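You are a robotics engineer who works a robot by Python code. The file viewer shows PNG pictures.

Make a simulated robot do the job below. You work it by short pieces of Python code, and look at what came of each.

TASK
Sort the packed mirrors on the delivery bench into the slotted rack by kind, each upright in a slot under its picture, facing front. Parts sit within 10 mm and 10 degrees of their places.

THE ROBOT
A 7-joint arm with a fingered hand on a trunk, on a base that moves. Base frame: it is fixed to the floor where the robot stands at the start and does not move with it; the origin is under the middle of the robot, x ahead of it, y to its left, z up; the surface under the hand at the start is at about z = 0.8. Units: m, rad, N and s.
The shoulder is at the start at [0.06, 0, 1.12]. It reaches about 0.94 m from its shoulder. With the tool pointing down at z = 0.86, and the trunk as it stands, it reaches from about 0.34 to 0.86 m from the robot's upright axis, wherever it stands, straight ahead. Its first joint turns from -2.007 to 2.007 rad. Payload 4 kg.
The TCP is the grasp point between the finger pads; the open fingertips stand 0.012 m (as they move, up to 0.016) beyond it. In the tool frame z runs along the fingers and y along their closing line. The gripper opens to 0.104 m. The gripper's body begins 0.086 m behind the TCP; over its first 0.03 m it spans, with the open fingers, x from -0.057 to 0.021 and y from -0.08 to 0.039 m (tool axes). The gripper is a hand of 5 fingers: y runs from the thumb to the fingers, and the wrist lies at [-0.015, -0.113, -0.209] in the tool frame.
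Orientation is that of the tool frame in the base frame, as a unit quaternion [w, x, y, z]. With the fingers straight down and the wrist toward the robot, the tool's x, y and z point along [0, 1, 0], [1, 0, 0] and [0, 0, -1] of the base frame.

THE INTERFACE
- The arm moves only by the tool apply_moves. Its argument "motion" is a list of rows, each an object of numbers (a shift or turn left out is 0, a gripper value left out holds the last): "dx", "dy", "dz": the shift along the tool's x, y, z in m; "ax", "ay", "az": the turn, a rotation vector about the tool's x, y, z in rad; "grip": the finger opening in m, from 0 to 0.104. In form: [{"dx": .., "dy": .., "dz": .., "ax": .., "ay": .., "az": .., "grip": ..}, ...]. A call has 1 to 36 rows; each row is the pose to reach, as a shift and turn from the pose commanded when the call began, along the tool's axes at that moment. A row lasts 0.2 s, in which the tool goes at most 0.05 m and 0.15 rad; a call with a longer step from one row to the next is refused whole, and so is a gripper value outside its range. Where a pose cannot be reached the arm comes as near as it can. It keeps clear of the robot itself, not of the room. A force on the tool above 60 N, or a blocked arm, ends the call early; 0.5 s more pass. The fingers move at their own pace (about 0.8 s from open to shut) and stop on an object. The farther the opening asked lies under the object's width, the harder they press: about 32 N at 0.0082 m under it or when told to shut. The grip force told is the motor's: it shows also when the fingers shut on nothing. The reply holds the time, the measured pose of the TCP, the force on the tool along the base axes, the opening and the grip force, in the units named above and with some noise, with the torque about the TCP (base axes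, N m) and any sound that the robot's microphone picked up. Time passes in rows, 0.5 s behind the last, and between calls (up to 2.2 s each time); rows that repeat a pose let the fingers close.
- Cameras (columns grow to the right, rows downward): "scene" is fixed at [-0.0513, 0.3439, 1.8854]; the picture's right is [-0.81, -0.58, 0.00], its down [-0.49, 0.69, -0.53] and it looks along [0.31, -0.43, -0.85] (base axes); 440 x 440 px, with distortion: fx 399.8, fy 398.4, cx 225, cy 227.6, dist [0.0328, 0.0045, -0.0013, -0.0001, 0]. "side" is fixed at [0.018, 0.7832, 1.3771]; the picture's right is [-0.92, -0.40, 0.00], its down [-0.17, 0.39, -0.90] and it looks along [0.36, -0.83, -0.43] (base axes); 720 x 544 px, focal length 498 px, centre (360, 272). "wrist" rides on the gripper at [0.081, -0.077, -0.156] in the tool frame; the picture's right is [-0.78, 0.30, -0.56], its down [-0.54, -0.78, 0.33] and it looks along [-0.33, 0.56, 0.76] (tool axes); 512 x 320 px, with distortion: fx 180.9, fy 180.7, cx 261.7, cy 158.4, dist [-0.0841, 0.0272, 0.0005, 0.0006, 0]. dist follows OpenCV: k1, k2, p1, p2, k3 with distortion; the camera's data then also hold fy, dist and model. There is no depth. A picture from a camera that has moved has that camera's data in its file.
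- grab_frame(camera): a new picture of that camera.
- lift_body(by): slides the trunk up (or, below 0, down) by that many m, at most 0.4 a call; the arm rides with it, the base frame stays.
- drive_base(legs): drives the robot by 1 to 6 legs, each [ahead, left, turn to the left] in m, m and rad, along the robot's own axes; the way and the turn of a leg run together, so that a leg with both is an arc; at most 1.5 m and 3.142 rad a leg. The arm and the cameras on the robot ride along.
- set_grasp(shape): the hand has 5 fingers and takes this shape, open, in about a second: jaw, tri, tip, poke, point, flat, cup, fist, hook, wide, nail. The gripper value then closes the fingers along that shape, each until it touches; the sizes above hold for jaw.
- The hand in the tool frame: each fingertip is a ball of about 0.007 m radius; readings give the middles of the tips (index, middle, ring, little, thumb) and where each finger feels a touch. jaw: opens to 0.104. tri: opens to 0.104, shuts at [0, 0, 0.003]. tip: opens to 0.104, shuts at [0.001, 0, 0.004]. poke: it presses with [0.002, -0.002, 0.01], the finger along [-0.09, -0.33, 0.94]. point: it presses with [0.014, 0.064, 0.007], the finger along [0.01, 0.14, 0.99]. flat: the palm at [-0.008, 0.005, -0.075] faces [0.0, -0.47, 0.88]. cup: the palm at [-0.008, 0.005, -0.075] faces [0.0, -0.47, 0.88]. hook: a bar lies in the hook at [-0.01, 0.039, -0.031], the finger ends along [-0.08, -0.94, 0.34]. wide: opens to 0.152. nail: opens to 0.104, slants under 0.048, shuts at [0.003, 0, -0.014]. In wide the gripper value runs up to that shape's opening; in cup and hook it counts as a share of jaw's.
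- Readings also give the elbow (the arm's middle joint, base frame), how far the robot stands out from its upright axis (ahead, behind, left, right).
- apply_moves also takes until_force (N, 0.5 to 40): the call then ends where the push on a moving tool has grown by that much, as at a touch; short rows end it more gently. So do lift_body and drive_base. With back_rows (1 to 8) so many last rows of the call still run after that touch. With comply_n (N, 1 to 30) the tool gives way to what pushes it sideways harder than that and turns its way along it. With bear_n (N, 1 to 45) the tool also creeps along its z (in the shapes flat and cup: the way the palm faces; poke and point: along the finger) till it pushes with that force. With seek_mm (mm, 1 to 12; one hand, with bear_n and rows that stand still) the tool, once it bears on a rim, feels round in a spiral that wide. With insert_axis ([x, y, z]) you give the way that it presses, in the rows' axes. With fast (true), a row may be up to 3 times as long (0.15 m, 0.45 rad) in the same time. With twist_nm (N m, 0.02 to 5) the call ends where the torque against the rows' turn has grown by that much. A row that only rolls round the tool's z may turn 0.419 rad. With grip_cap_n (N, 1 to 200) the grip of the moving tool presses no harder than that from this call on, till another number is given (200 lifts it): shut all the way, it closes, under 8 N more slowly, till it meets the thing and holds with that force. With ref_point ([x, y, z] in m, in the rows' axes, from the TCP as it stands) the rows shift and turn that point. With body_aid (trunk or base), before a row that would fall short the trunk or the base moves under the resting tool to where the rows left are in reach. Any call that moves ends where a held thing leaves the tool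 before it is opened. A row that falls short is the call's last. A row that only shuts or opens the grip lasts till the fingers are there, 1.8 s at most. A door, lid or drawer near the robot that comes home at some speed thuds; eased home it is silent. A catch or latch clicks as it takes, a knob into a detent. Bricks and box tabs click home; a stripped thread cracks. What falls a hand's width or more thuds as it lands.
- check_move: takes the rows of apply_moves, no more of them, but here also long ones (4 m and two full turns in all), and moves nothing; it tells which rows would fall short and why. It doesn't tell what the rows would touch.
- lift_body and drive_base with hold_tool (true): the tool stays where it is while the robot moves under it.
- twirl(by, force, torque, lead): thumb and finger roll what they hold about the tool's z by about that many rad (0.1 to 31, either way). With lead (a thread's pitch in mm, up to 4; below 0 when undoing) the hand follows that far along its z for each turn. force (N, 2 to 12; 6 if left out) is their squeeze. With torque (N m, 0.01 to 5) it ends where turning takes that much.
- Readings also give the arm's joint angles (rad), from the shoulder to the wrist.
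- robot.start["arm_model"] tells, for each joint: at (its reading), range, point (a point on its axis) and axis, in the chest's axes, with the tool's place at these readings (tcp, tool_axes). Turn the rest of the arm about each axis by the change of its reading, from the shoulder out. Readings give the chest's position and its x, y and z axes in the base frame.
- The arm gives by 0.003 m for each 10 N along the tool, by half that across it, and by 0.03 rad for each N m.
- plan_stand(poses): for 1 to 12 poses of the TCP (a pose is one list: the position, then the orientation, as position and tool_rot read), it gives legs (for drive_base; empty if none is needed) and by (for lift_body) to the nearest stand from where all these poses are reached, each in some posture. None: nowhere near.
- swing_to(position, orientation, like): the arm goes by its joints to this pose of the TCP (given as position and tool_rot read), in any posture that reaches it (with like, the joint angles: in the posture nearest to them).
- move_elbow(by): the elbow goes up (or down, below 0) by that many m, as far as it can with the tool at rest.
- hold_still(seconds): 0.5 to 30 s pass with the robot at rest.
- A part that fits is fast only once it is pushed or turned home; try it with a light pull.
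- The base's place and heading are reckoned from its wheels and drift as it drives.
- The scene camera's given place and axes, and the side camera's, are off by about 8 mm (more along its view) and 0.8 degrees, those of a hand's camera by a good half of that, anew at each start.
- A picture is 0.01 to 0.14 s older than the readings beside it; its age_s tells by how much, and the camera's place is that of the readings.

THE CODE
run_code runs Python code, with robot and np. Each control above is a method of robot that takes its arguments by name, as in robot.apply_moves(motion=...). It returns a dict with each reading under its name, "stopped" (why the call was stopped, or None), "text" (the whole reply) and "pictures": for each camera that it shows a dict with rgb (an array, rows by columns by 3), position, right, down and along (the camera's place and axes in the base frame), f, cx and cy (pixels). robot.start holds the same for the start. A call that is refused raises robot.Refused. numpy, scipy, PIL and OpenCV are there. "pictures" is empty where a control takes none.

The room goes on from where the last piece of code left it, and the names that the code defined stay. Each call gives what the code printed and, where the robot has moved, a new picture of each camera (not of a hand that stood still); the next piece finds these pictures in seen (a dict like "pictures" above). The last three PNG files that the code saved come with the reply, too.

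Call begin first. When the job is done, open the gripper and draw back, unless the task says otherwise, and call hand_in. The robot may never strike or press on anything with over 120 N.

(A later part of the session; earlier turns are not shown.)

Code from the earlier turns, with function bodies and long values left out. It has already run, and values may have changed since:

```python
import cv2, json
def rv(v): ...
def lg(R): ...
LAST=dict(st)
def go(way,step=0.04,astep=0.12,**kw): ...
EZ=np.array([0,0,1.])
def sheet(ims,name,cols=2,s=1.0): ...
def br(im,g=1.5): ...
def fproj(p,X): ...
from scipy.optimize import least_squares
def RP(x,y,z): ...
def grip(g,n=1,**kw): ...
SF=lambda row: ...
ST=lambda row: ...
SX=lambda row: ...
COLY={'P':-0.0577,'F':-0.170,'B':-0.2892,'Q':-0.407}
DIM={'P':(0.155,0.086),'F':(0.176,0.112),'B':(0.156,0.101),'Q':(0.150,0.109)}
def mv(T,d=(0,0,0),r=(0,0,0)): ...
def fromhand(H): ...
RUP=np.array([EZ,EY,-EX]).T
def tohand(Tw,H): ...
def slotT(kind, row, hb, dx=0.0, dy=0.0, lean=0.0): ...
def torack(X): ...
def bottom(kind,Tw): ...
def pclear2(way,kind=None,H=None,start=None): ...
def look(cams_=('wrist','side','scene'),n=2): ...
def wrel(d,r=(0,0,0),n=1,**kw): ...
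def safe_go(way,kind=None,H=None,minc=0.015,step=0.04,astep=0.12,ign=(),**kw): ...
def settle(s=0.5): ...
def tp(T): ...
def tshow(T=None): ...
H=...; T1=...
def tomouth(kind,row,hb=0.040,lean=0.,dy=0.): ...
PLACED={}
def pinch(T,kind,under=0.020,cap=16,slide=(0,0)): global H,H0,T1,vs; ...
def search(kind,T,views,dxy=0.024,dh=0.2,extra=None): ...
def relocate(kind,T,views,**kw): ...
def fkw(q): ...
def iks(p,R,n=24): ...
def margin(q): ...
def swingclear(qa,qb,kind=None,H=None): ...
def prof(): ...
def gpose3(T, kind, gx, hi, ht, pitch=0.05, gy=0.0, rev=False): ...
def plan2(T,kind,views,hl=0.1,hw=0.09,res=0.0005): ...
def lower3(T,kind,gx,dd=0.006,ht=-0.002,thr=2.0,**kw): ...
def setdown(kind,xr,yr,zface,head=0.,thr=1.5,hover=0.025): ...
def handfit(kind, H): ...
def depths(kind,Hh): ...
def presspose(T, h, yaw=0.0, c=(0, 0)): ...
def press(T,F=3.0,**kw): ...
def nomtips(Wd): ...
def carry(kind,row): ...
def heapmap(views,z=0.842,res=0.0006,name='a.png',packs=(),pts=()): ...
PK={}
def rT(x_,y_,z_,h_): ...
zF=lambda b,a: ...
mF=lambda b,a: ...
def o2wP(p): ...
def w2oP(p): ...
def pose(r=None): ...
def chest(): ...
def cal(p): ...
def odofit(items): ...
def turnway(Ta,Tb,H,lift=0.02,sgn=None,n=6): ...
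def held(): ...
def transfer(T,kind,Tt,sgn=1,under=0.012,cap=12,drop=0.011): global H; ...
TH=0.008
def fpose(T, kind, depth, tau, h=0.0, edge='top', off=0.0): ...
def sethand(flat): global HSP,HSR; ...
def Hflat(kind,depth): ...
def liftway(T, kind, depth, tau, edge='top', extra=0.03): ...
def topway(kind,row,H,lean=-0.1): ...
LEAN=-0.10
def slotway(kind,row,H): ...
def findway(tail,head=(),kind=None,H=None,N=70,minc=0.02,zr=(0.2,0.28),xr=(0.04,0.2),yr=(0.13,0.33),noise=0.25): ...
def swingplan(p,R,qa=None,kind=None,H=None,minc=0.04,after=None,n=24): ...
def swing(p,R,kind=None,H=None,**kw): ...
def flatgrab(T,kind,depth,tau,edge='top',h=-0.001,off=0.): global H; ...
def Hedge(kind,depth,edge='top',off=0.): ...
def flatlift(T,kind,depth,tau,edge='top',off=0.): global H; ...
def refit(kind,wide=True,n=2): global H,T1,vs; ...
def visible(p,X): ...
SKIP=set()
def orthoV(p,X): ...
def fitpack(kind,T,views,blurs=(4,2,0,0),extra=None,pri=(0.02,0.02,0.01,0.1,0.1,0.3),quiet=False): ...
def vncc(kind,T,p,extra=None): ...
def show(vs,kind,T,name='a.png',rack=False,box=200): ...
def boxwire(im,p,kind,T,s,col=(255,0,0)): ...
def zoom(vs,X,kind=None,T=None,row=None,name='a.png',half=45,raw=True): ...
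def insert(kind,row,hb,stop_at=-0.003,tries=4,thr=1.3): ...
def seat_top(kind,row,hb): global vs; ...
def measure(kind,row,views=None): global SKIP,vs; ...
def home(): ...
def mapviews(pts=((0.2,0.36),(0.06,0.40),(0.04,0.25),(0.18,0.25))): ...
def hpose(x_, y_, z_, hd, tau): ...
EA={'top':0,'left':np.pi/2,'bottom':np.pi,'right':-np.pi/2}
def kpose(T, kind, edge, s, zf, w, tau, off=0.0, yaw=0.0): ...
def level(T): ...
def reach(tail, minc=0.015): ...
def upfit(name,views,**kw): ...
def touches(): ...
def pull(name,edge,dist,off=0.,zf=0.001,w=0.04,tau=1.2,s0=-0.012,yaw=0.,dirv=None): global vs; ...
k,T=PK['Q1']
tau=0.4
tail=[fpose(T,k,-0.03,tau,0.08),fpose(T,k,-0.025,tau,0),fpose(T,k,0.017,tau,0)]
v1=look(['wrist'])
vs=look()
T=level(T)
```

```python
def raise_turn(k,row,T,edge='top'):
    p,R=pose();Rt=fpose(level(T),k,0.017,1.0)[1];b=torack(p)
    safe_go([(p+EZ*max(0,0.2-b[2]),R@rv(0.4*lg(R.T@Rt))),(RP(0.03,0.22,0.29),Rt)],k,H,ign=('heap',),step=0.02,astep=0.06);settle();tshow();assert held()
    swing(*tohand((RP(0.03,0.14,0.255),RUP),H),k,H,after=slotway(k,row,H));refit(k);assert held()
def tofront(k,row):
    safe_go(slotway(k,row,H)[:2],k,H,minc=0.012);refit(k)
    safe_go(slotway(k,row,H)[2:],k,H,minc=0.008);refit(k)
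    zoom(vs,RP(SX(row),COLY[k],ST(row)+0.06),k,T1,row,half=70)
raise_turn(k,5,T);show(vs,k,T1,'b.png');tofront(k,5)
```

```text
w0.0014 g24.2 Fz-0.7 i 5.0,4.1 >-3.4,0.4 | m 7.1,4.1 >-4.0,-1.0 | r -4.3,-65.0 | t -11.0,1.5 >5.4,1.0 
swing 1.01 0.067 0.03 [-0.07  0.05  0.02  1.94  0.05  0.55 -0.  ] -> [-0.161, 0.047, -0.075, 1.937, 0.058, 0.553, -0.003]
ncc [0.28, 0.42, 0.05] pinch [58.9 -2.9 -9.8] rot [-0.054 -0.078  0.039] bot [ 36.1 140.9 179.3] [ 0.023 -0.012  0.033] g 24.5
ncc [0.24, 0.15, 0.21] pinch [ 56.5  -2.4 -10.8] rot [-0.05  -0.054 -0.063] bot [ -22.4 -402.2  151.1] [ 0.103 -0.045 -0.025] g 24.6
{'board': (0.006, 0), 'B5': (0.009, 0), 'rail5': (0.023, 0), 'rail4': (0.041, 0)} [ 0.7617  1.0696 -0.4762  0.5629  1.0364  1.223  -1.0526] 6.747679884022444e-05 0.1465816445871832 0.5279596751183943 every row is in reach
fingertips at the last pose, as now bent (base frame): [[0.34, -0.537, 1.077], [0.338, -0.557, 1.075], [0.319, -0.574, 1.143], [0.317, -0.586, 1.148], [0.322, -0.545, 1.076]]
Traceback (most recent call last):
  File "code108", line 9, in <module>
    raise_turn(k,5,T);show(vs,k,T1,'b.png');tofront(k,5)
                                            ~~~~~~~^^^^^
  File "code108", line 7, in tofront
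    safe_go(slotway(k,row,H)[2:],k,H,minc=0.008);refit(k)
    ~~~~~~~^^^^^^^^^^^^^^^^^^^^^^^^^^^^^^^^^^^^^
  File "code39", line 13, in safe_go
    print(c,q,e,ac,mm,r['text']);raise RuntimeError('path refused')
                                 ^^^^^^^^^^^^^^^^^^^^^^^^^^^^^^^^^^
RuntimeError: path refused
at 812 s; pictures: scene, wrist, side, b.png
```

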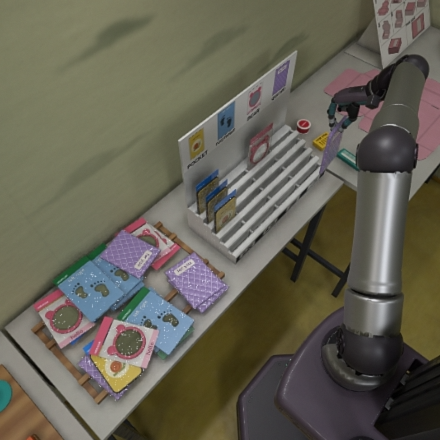

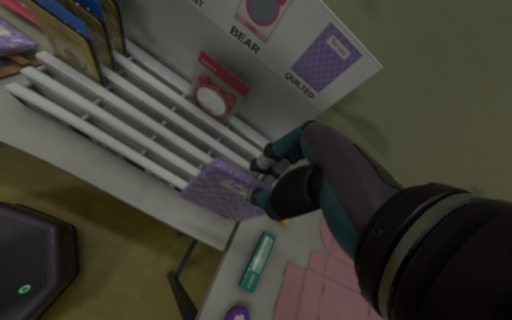

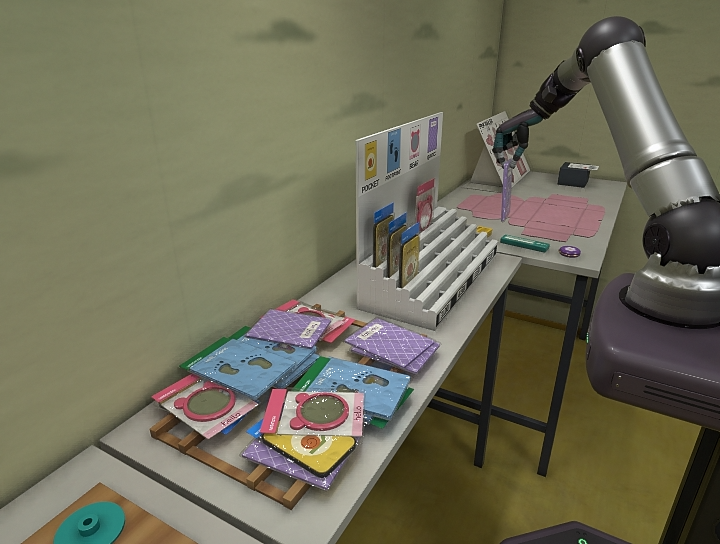

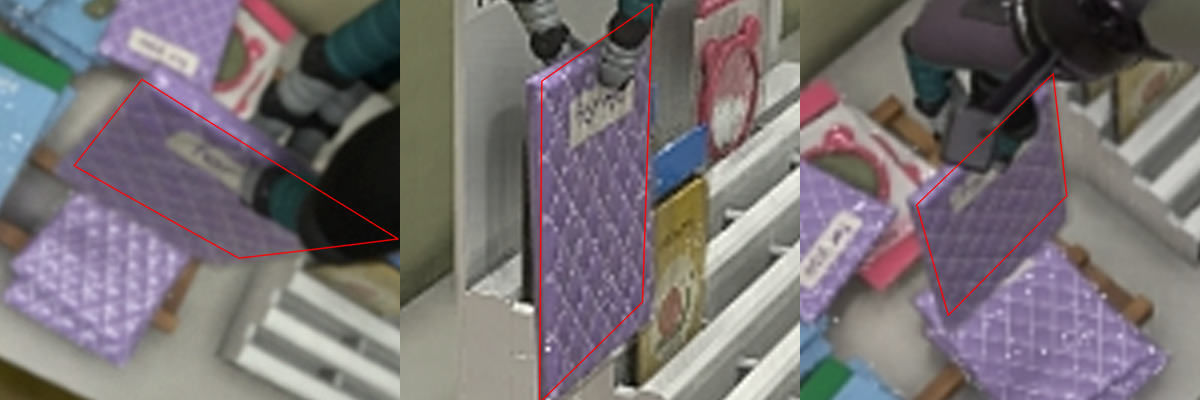

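```python
settle();print(LAST['touch'],LAST['fingertips'])
zoom(vs,T1[0],k,T1,None,half=55)
```

```text
[[0.0129, 0.0007, 0.0026], [-0.0098, 0.0034, 0.0046], None, None, [0.0004, -0.0069, 0.0027]] [[0.0129, 0.0043, 0.0033], [-0.0091, 0.0081, 0.0036], [-0.0252, -0.0043, -0.065], [-0.0376, -0.0053, -0.0709], [-0.0011, -0.0119, 0.0028]]
at 812 s; pictures: scene, wrist, side, a.png
```

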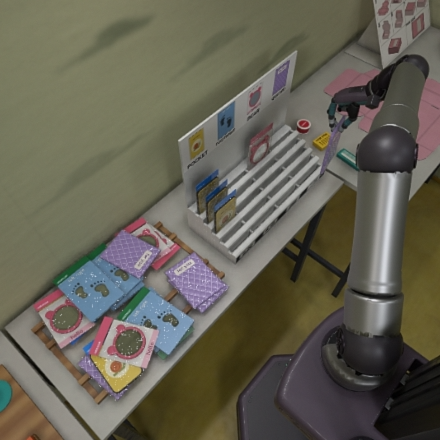

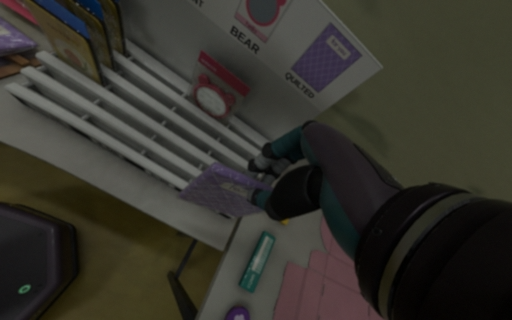

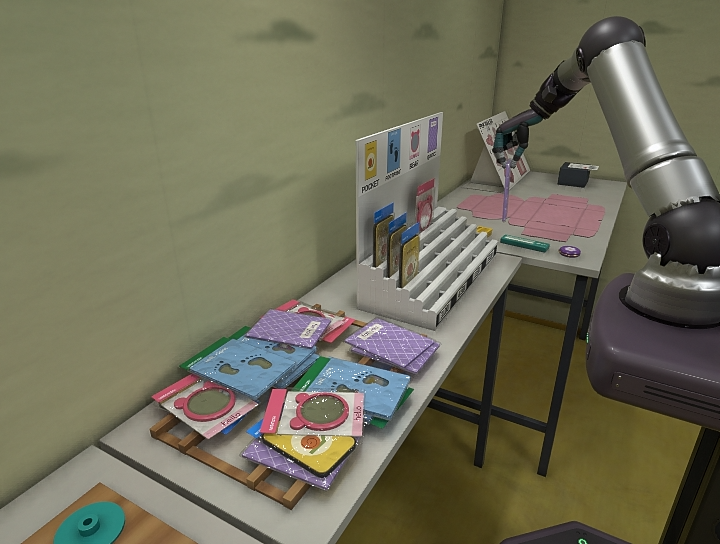

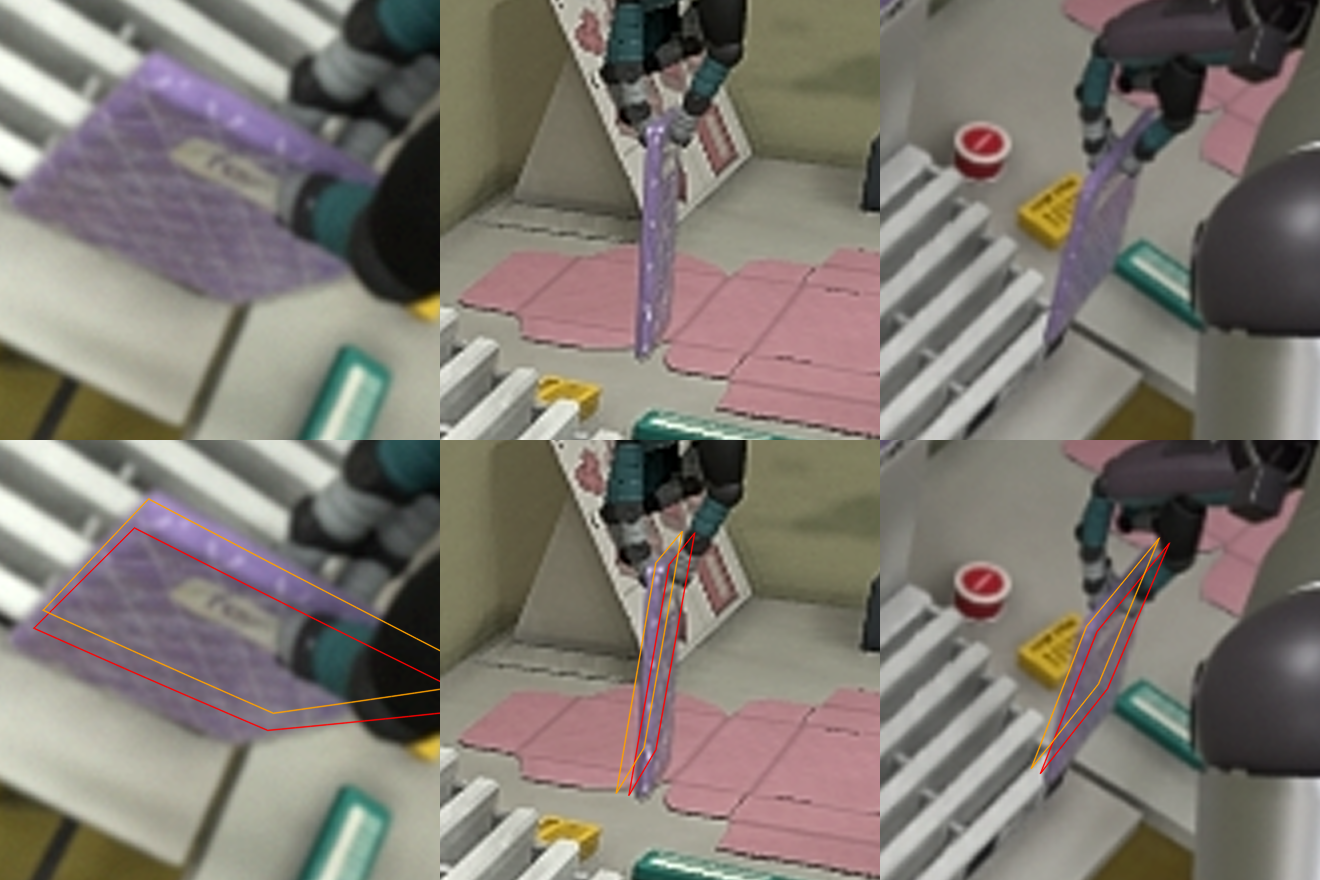

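```python
def tips3():
    f=np.array(LAST['fingertips'])*1000;tc=LAST.get('touch') or [None]*5
    print('t%.0f w%.1f g%.1f'%(LAST['t'],LAST['width']*1000,LAST['grip_force']),' | '.join('%.1f %.1f %.1f%s'%(*f[i],'*' if tc[i] is not None else '') for i in(0,1,4)))
grip(0.0,grip_cap_n=12);tips3()
for i in range(5): settle(1.0);tips3()
```

```text
t813 w2.1 g12.9 9.2 7.0 5.6* | -10.2 5.8 4.1* | 0.7 -11.8 2.8*
t814 w3.0 g12.0 9.0 7.2 4.4* | -9.8 5.4 4.1* | 0.7 -11.8 2.8*
t815 w3.1 g11.9 9.0 7.2 4.4* | -9.5 7.2 4.2* | -0.3 -11.8 3.2*
t816 w3.6 g12.3 8.7 6.2 4.2* | -8.0 7.7 3.9* | -0.3 -11.8 3.2*
t817 w3.6 g12.5 8.7 6.2 4.2* | -8.0 7.7 3.9* | -0.3 -11.8 3.2*
t818 w3.5 g11.9 8.7 6.2 4.2* | -8.0 7.7 3.9* | -0.3 -11.8 3.2*
at 818 s; pictures: scene, wrist, side
```

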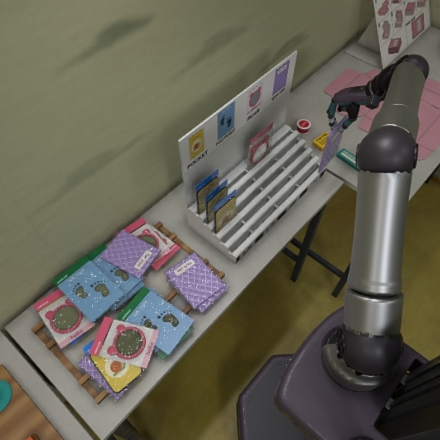

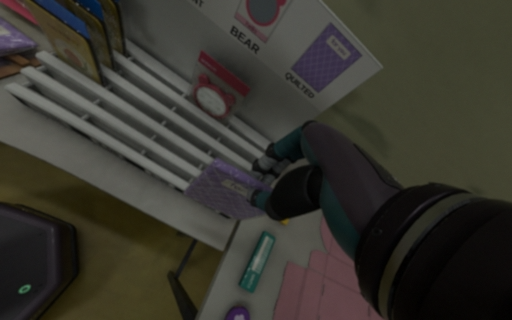

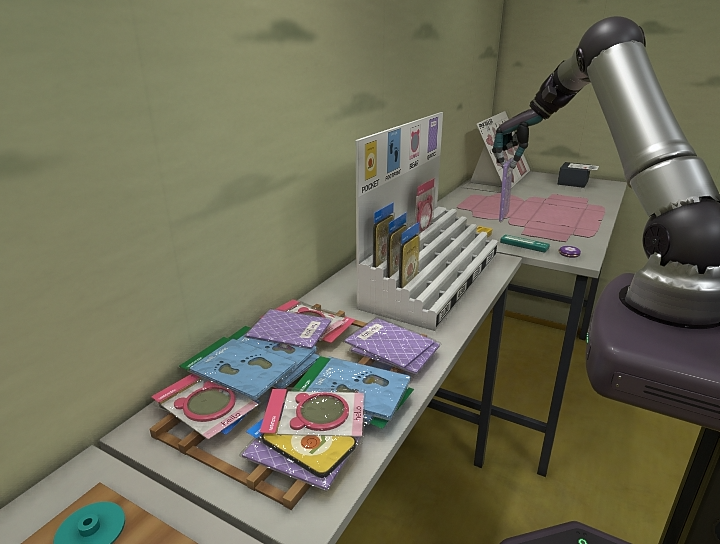

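```python
from scipy.ndimage import map_coordinates
def boxc(kind,T,th=None):
    L,Wd=DIM[kind];th=th or TH
    return T[0]+np.array([[a*L/2,b*Wd/2,z] for a in(1,-1) for b in(1,-1) for z in(0,-th)])@T[1].T
BEDG=[(i,j) for i in range(8) for j in range(i+1,8) if bin(i^j).count('1')==1]
def silobs(kind,T,p,rng_px):
    if 'pur' not in p:
        l=np.log(p['rgb'].astype(np.float32)+10);p['pur']=cv2.GaussianBlur(l[...,2]-l[...,1],(0,0),0.5)
    f=p['pur'];C=boxc(kind,T);uv=fproj(p,C)[0];hull=cv2.convexHull(uv.astype(np.float32),returnPoints=False)[:,0];cen=uv.mean(0);out=[]
    Cl=(C-T[0])@T[1]
    for i,j in zip(hull,np.roll(hull,-1)):
        ln=np.linalg.norm(uv[i]-uv[j])
        if ln<8 or (min(i,j),max(i,j)) not in BEDG: continue
        for s in np.linspace(0.08,0.92,int(min(14,ln/3))):
            Xl=Cl[i]+(Cl[j]-Cl[i])*s;X=T[0]+T[1]@Xl;u2=fproj(p,np.array([X,X+(C[j]-C[i])*0.01]))[0];u=u2[0];t=u2[1]-u;t/=np.linalg.norm(t);n=np.array([t[1],-t[0]])
            if n@(u-cen)<0: n=-n
            if not(3<u[0]<f.shape[1]-4 and 3<u[1]<f.shape[0]-4) or p['mask'][int(u[1]),int(u[0])]==0: continue
            if torack(X)[1]<0.05 and not visible(p,X[None])[0]: continue
            d=np.arange(-rng_px-2.5,rng_px+2.6,0.25);pr=np.mean([map_coordinates(f,((u+t*o)[:,None]+n[:,None]*d)[::-1],order=1) for o in(-1,0,1)],0)
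            g=pr[:-10]-pr[10:];dm=d[5:-5];ok=(pr[:-10]>p.get('thr',0.12))&(np.abs(dm)<=rng_px)
            if not ok.any(): continue
            a=np.argmax(np.where(ok,g,-9))
            if g[a]<0.10: continue
            lo,hi=max(a-2,0),min(a+13,len(pr));seg=pr[lo:hi];mid=(seg[:3].mean()+seg[-3:].mean())/2;c=np.nonzero((seg[:-1]>=mid)&(seg[1:]<mid))[0]
            if not len(c): continue
            c=c[0];e=d[lo+c]+0.25*(seg[c]-mid)/(seg[c]-seg[c+1]);out.append((Xl,u+n*e,n))
    return out
def silfit(kind,T,views,ranges=(8,5,3,2,2),pri=(.01,.01,.01,.15,.2,.15),quiet=False):
    T0=T
    for rg in ranges:
        ob=[(p,silobs(kind,T,p,rg*(1.3 if p['cam']=='wrist' else 1))) for p in views];ob=[(p,[np.array(a) for a in zip(*o)]) for p,o in ob if len(o)>2]
        def res(x):
            T_=mv(T,x[:3]*1e-3,x[3:]*1e-2);e=[((fproj(p,T_[0]+o[0]@T_[1].T)[0]-o[1])*o[2]).sum(1)/(0.8 if p['cam']=='wrist' else 0.4) for p,o in ob]
            return np.concatenate(e+[np.r_[T0[1].T@(T_[0]-T0[0]),lg(T0[1].T@T_[1])]/np.array(pri)*2])
        s=least_squares(res,np.zeros(6),loss='soft_l1',f_scale=max(1,rg/2));T=mv(T,s.x[:3]*1e-3,s.x[3:]*1e-2)
    if not quiet: print('sil',[(p['cam'],len(o[0]),round(float(np.median(np.abs(((fproj(p,T[0]+o[0]@T[1].T)[0]-o[1])*o[2]).sum(1)))),2)) for p,o in ob])
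    return T
def setH(kind,Tw):
    global H,T1
    T1=Tw;p,R=pose();H=(R.T@(T1[0]-p),R.T@T1[1]);b,a=bottom(kind,T1)
    ref=min([Hedge(kind,0,e)[1] for e in EA],key=lambda M:np.linalg.norm(lg(H[1]@M.T)));pin=H[1].T@(np.array([0,0,0.003])-H[0])
    print('pinch',(pin*1000).round(1),'rot',lg(H[1]@ref.T).round(3),'bot',(b*1000).round(1),a.round(3),'g',LAST['grip_force'])
settle();vs=look(n=3)
Tq=silfit('Q',mv(fromhand(Hedge('Q',0.018)),(0,0,0.001)),vs);setH('Q',Tq);zoom(vs,T1[0],k,T1,None,half=55)
```

```text
sil [('wrist', 18, 0.18), ('side', 23, 0.19), ('scene', 19, 0.2)]
pinch [67.5 -0.3  0.2] rot [ 0.048 -0.024 -0.177] bot [ -24.7 -399.7  140.4] [ 0.221  0.049 -0.053] g 11.7
at 819 s; pictures: scene, wrist, side, a.png
```

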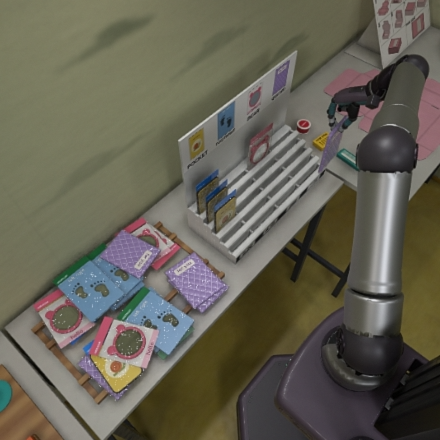

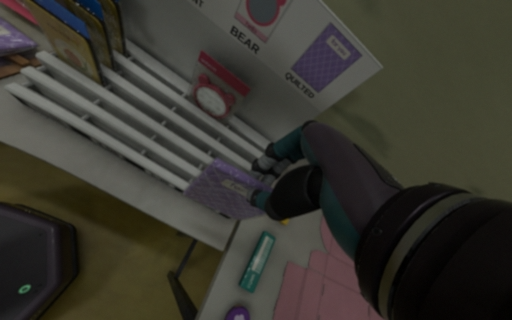

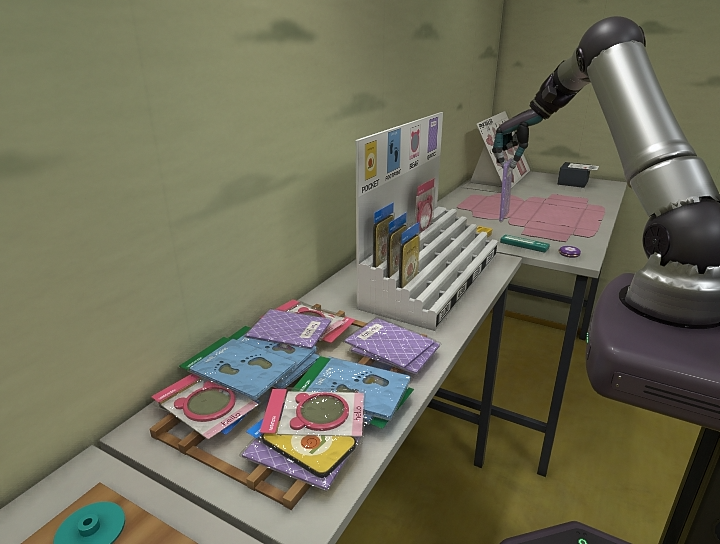

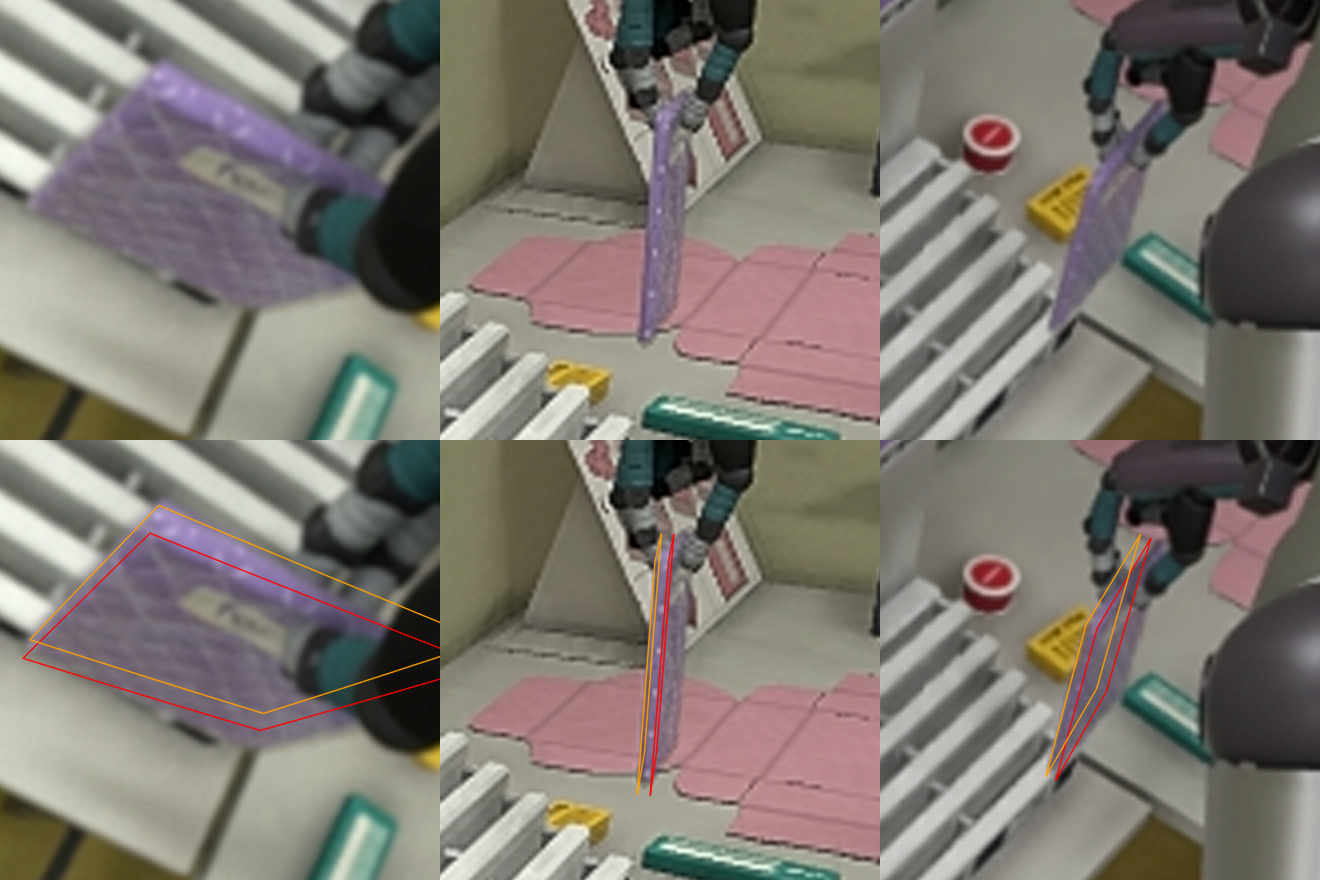

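```python
ims=[]
for p in vs:
    u,v=fproj(p,T1[0][None])[0][0].astype(int);l=np.log(p['rgb'].astype(np.float32)+10)
    for f_ in (l[...,2]-l[...,1],):
        c=f_[v-55:v+55,u-55:u+55];ims.append(cv2.resize(cv2.applyColorMap(np.clip((c+0.3)/0.7*255,0,255).astype(np.uint8),cv2.COLORMAP_TURBO)[...,::-1],None,fx=4,fy=4,interpolation=0))
    print(p['cam'],f_[v-2:v+3,u-2:u+3].round(2)[2],p['rgb'][v,u])
    ims.append(cv2.resize(np.repeat(p['mask'][v-55:v+55,u-55:u+55,None],3,2)*br(p['rgb'],1.5)[v-55:v+55,u-55:u+55],None,fx=4,fy=4))
sheet(ims[::2]+ims[1::2],'a.png',3,1)
```

```text
wrist [0.13 0.13 0.11 0.13 0.13] [54 49 56]
side [0.19 0.26 0.24 0.17 0.11] [109  95 123]
scene [0.12 0.1  0.09 0.08 0.08] [92 84 93]
at 819 s; pictures: a.png
```

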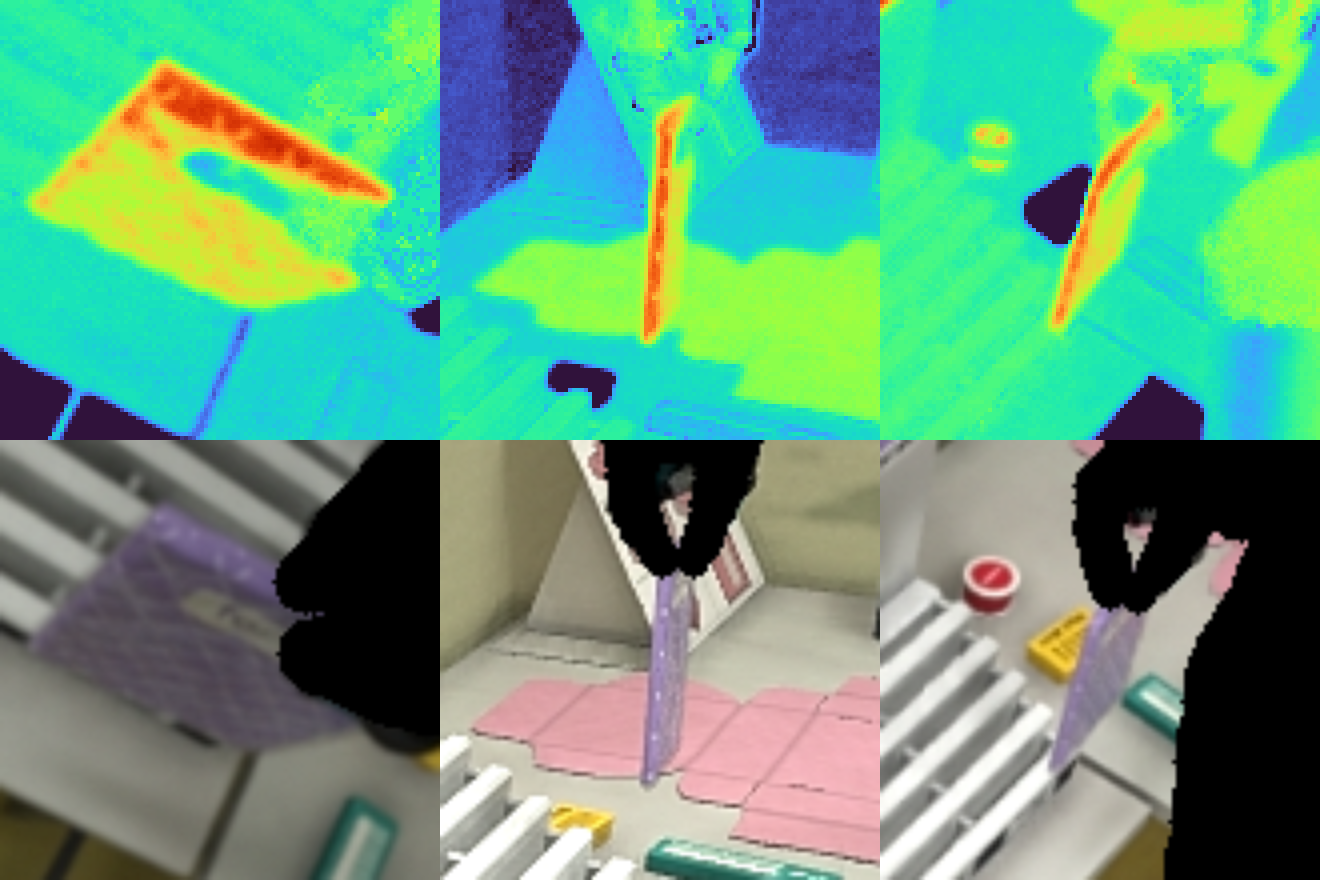

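```python
def silobs(kind,T,p,rng_px):
    if 'pur2' not in p:
        l=np.log(p['rgb'].astype(np.float32)+10);p['pur2']=cv2.GaussianBlur(l[...,2]-0.7*l[...,1]-0.3*l[...,0],(0,0),0.5)
    f=p['pur2'];C=boxc(kind,T);uv=fproj(p,C)[0];hull=cv2.convexHull(uv.astype(np.float32),returnPoints=False)[:,0];cen=uv.mean(0);out=[]
    Cl=(C-T[0])@T[1]
    for i,j in zip(hull,np.roll(hull,-1)):
        ln=np.linalg.norm(uv[i]-uv[j])
        if ln<8 or (min(i,j),max(i,j)) not in BEDG: continue
        for s in np.linspace(0.08,0.92,int(min(14,ln/3))):
            Xl=Cl[i]+(Cl[j]-Cl[i])*s;X=T[0]+T[1]@Xl;u2=fproj(p,np.array([X,X+(C[j]-C[i])*0.01]))[0];u=u2[0];t=u2[1]-u;t/=np.linalg.norm(t);n=np.array([t[1],-t[0]])
            if n@(u-cen)<0: n=-n
            if not(3<u[0]<f.shape[1]-4 and 3<u[1]<f.shape[0]-4) or p['mask'][int(u[1]),int(u[0])]==0: continue
            if torack(X)[1]<0.05 and not visible(p,X[None])[0]: continue
            d=np.arange(-rng_px-2.5,rng_px+2.6,0.25);pr=np.mean([map_coordinates(f,((u+t*o)[:,None]+n[:,None]*d)[::-1],order=1) for o in(-1,0,1)],0)
            pc=np.clip(pr,-0.04,0.09);g=pc[:-10]-pc[10:];dm=d[5:-5];ok=(pr[:-10]>0.04)&(pr[10:]<0.03)&(np.abs(dm)<=rng_px)
            if not ok.any(): continue
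            a=np.argmax(np.where(ok,g,-9))
            if g[a]<0.05: continue
            lo,hi=max(a-4,0),min(a+13,len(pr));seg=pr[lo:hi];mid=(seg[:5].max()+max(seg[-3:].mean(),-0.12))/2;c=np.nonzero((seg[:-1]>=mid)&(seg[1:]<mid))[0]
            if not len(c): continue
            c=c[-1];e=d[lo+c]+0.25*(seg[c]-mid)/(seg[c]-seg[c+1]);out.append((Xl,u+n*e,n))
    return out
Tq=silfit('Q',mv(fromhand(Hedge('Q',0.018)),(0,0,0.001)),vs);setH('Q',Tq);zoom(vs,T1[0],k,T1,None,half=55,raw=False)
for sub in([0],[0,1],[0,2],[1,2]):
    print(sub,end=' ');Tz=silfit('Q',Tq,[vs[i] for i in sub],ranges=(3,2,2));b,a=bottom('Q',Tz);print((b*1000).round(1),a.round(3))
```

```text
sil [('wrist', 39, 0.36), ('side', 25, 0.26), ('scene', 31, 0.18)]
pinch [59.1 -1.5 -7.6] rot [ 0.021 -0.028 -0.078] bot [ -28.7 -400.1  148.9] [ 0.121  0.026 -0.049] g 11.7
[0] sil [('wrist', 40, 0.14)]
[ -25.8 -400.9  136.1] [ 0.101  0.049 -0.048]
[0, 1] sil [('wrist', 39, 0.34), ('side', 26, 0.24)]
[ -28.5 -400.4  148.2] [ 0.118  0.03  -0.046]
[0, 2] sil [('wrist', 39, 0.48), ('scene', 31, 0.17)]
[ -28.9 -399.6  150. ] [ 0.128  0.023 -0.053]
[1, 2] sil [('side', 25, 0.27), ('scene', 29, 0.17)]
[ -28.2 -402.   148.1] [ 0.117  0.033 -0.089]
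at 819 s; pictures: a.png
```

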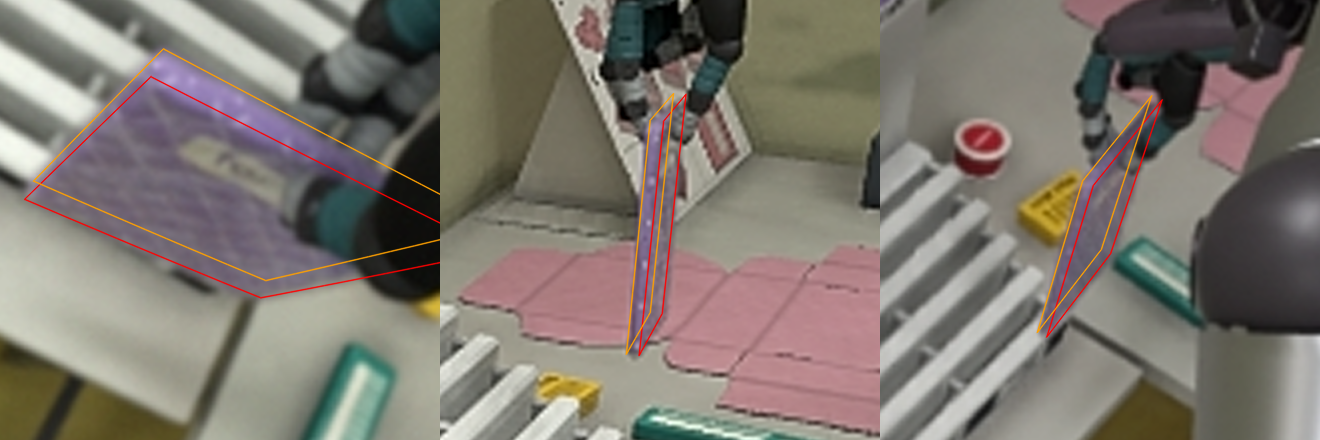

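```python
refit_t=refit
def refit(kind,wide=True,n=2):
    global vs
    if kind!='Q': return refit_t(kind,wide,n)
    settle();vs=look(n=n);Ho=H
    setH(kind,silfit(kind,fromhand(H),vs,ranges=(6,4,3,2,2) if wide else (3,2,2)));return np.linalg.norm(lg(Ho[1].T@H[1]))
def flatlift(T,kind,depth,tau,edge='top',off=0.):
    global H
    grip(0.0,grip_cap_n=8);settle(0.8);tshow()
    if not held(): print('EMPTY');return False
    p,R=pose();p0=fpose(T,kind,depth,tau,edge=edge)[0];lw=liftway(T,kind,depth,tau,edge)
    go([(w[0]-p0+p,R) for w in lw[:-1]],step=0.006);settle();tshow()
    grip(0.0,grip_cap_n=13);settle(0.8)
    wrel(EZ*0.03,n=3);settle();tips3()
    H=Hedge(kind,depth,edge,off);return True
safe_go(slotway(k,5,H)[1:2],k,H,minc=0.008);refit(k)
print(pclear2(slotway(k,5,H)[2:],k,H),pclear2([tohand(slotT(k,5,0.04,lean=LEAN),H)],k,H))
safe_go(slotway(k,5,H)[2:],k,H,minc=0.008,step=0.02);refit(k);tips3()
zoom(vs,RP(SX(5),COLY[k],ST(5)+0.08),k,T1,5,half=55)
```

```text
sil [('wrist', 39, 0.33), ('side', 30, 0.45), ('scene', 30, 0.27)]
pinch [60.5 -1.9 -6.7] rot [ 0.02  -0.026 -0.079] bot [ -21.  -407.   145.2] [ 0.002 -0.052 -0.001] g 12.3
{'B5': (0.009, 0), 'board': (0.014, 0), 'rail5': (0.023, 0), 'rail4': (0.041, 0)} {'board': (0.002, 0), 'rail5': (0.003, 0), 'B5': (0.007, 0), 'rail4': (0.021, 0)}
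sil [('wrist', 39, 0.37), ('side', 29, 0.27), ('scene', 29, 0.27)]
pinch [58.4 -2.4 -6.7] rot [ 0.04  -0.026 -0.074] bot [ 137.1 -408.3  148.5] [-0.007 -0.085 -0.002] g 12.1
t823 w3.4 g12.1 8.7 6.2 4.2* | -8.0 7.7 3.9* | -0.3 -11.8 3.2*
at 823 s; pictures: scene, wrist, side, a.png
```

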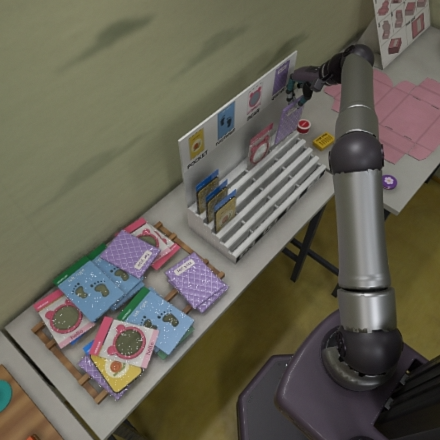

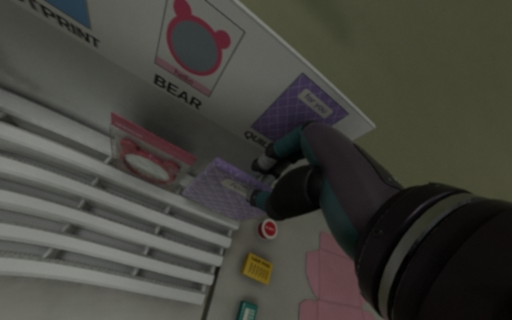

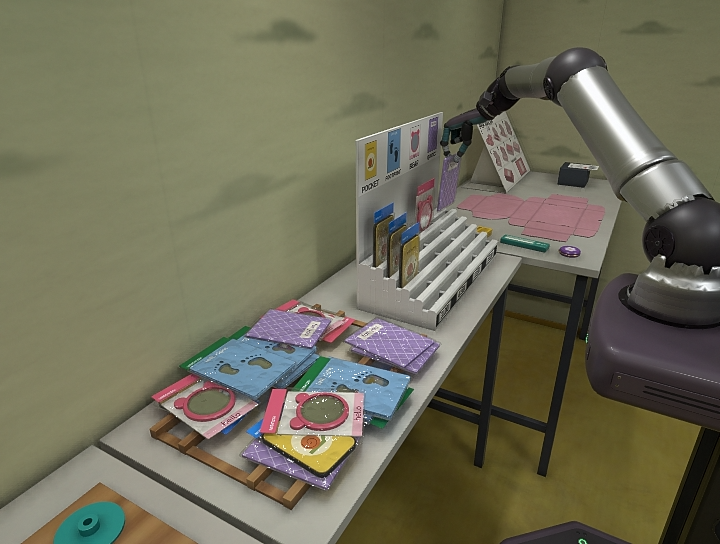

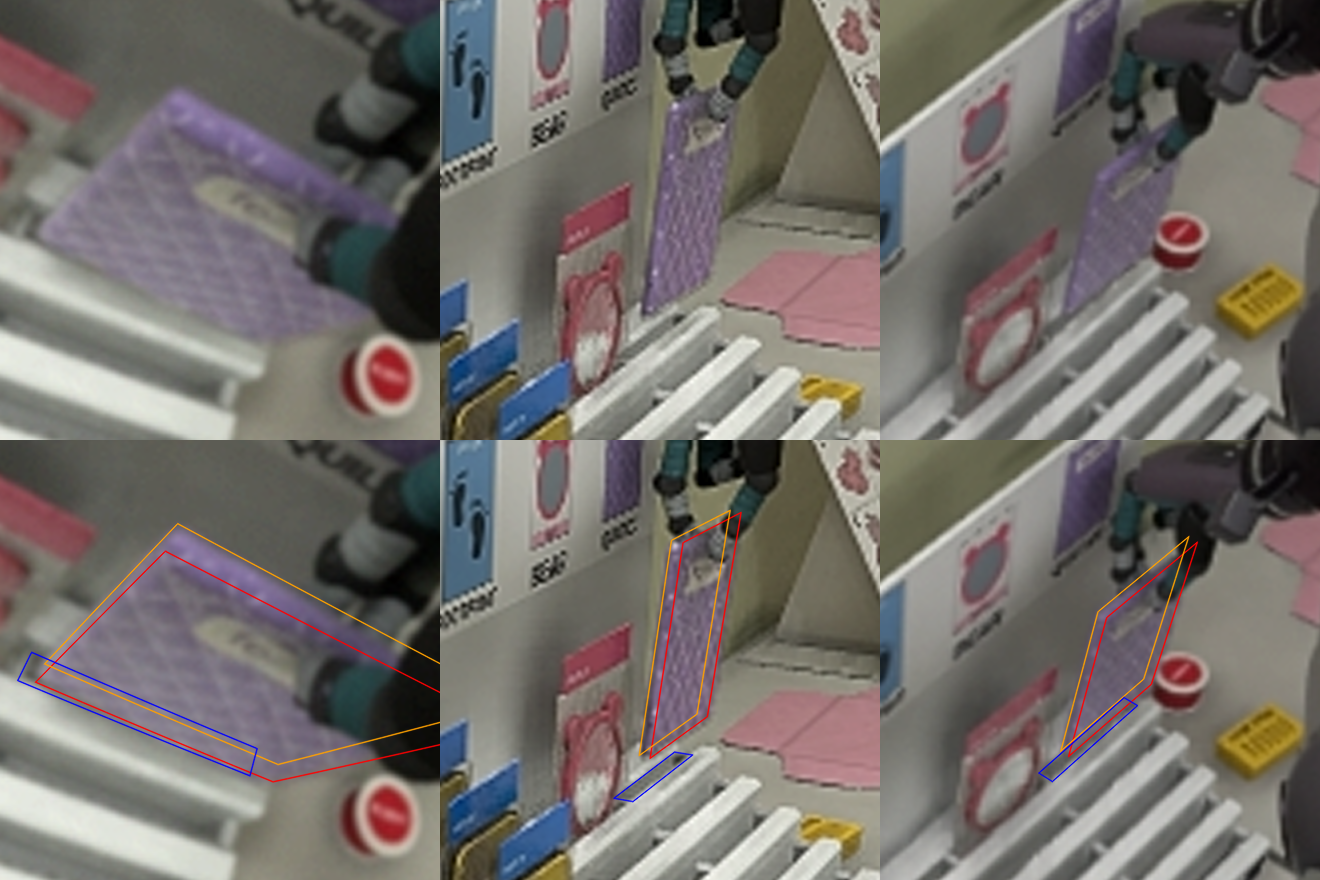

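```python
hb=tomouth(k,5,lean=-0.115);res=insert(k,5,hb,stop_at=0.012);print(res);refit(k,False)
zoom(vs,RP(SX(5),COLY[k],ST(5)+0.06),k,T1,5,half=55)
```

```text
sil [('wrist', 39, 0.46), ('side', 26, 0.24), ('scene', 27, 0.2)]
pinch [59.5 -0.6 -6. ] rot [ 0.053 -0.041 -0.071] bot [ 146.8 -408.9  136.5] [-0.005 -0.101  0.011] g 12.6
sil [('wrist', 40, 0.48), ('side', 24, 0.26), ('scene', 26, 0.19)]
pinch [59.4  0.  -5.4] rot [ 0.055 -0.049 -0.04 ] bot [ 148.3 -408.8  127. ] [-0.027 -0.113  0.007] g 11.7
contact hb 26.5 [ 0.11 -0.42  1.55] lever 46 touch [1, 1, 0, 0, 1]
[(28, -0.2, -0.1, 0.8)] end, dx,dy 0 -0.002
True
sil [('wrist', 22, 0.13), ('side', 15, 0.13), ('scene', 13, 0.17)]
pinch [66.4  0.2 -5.3] rot [ 0.037 -0.03  -0.061] bot [ 154.  -408.2   93.1] [ 0.013 -0.13  -0.01 ] g 12.1
at 851 s; pictures: scene, wrist, side, a.png
```

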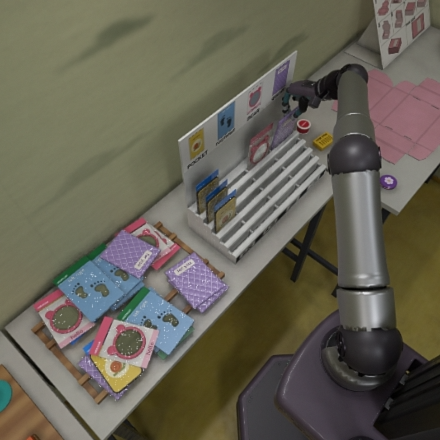

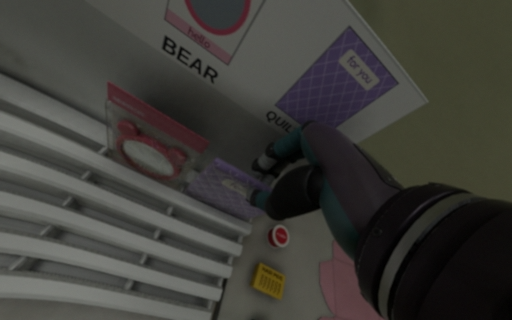

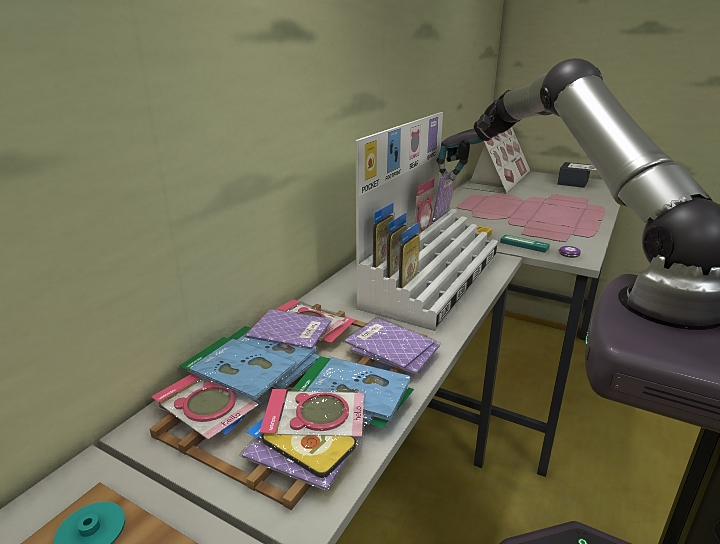

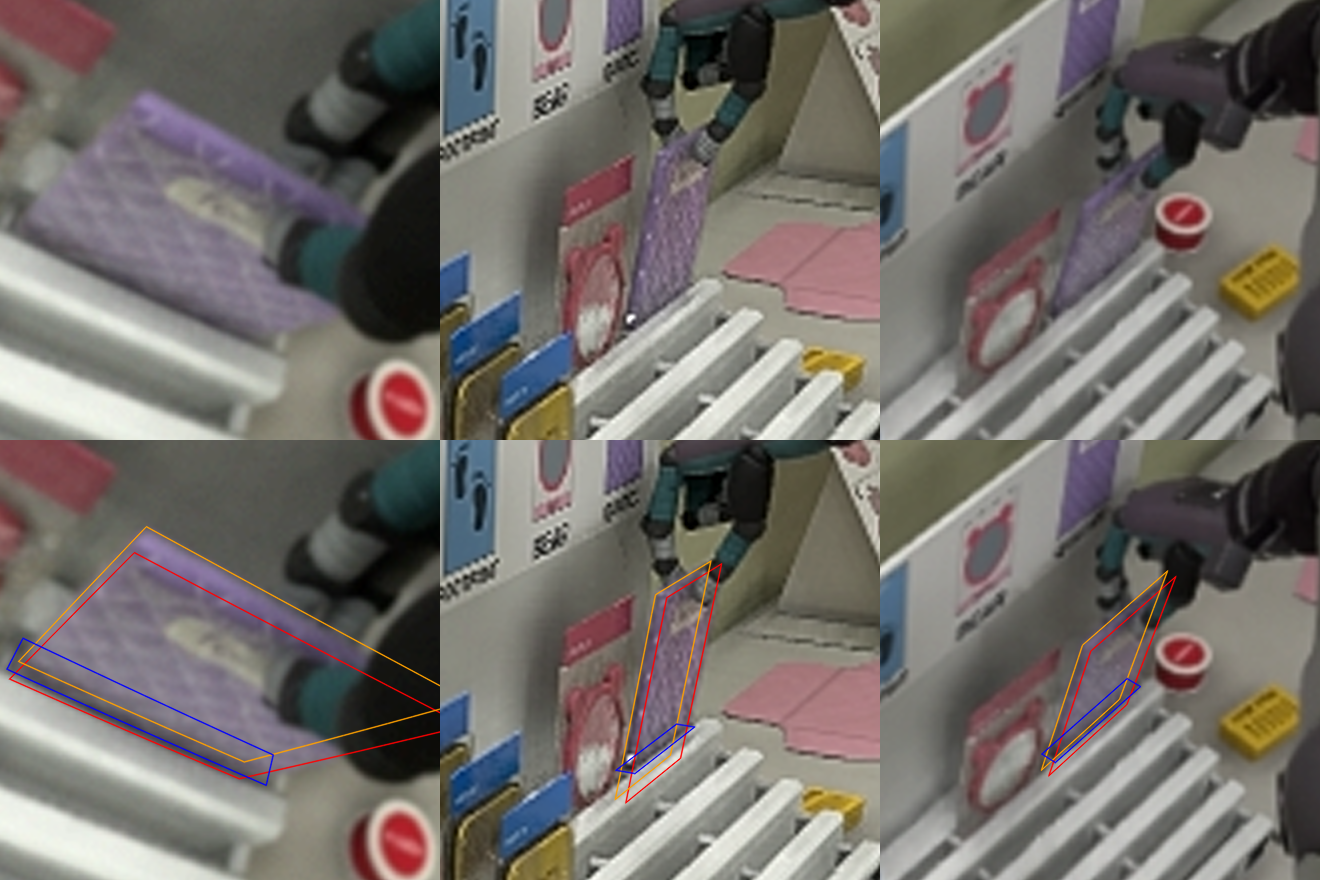

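```python
measure_t=measure
def measure(kind,row,views=None):
    global vs,SKIP
    if kind!='Q': return measure_t(kind,row,views)
    vs=views or look(n=3);SKIP={'%s%d'%(kind,row)}
    Tq=silfit(kind,slotT(kind,row,0),vs,pri=(.003,.003,.006,.02,.2,.02));b,a=bottom(kind,Tq);PLACED[kind,row]=Tq
    print('PLACED',kind,row,'err mm',((b-[SX(row),COLY[kind],SF(row)])*1000).round(1),'deg',np.degrees(a).round(1));SKIP=set();return Tq
Tq=seat_top(k,5,0.011);zoom(vs,RP(SX(5),COLY[k],ST(5)+0.06),k,Tq,None,half=55)
```

```text
floor at hb 3.0 [0.4 0.6 1.1]
w0.0116 g0.1 Fz-0.5 i 12.9,4.2 | m 13.8,4.0 | r -7.6,-54.6 | t -14.9,2.8 
stopped in row 8: the force on the tool changed by as much as was asked; the commanded pose now lies on the row's line, as far along as the tool got [-4.5  0.9 -1. ] [[160.8, -402.5, 228.1], [160.2, -419.4, 227.6], [133.9, -409.7, 220.9]]
sil [('wrist', 29, 0.41), ('side', 12, 0.19), ('scene', 15, 0.09)]
PLACED Q 5 err mm [ 5.  -0.6 -6.9] deg [ 0.2  0.6 -0.3]
at 867 s; pictures: scene, wrist, side, a.png
```

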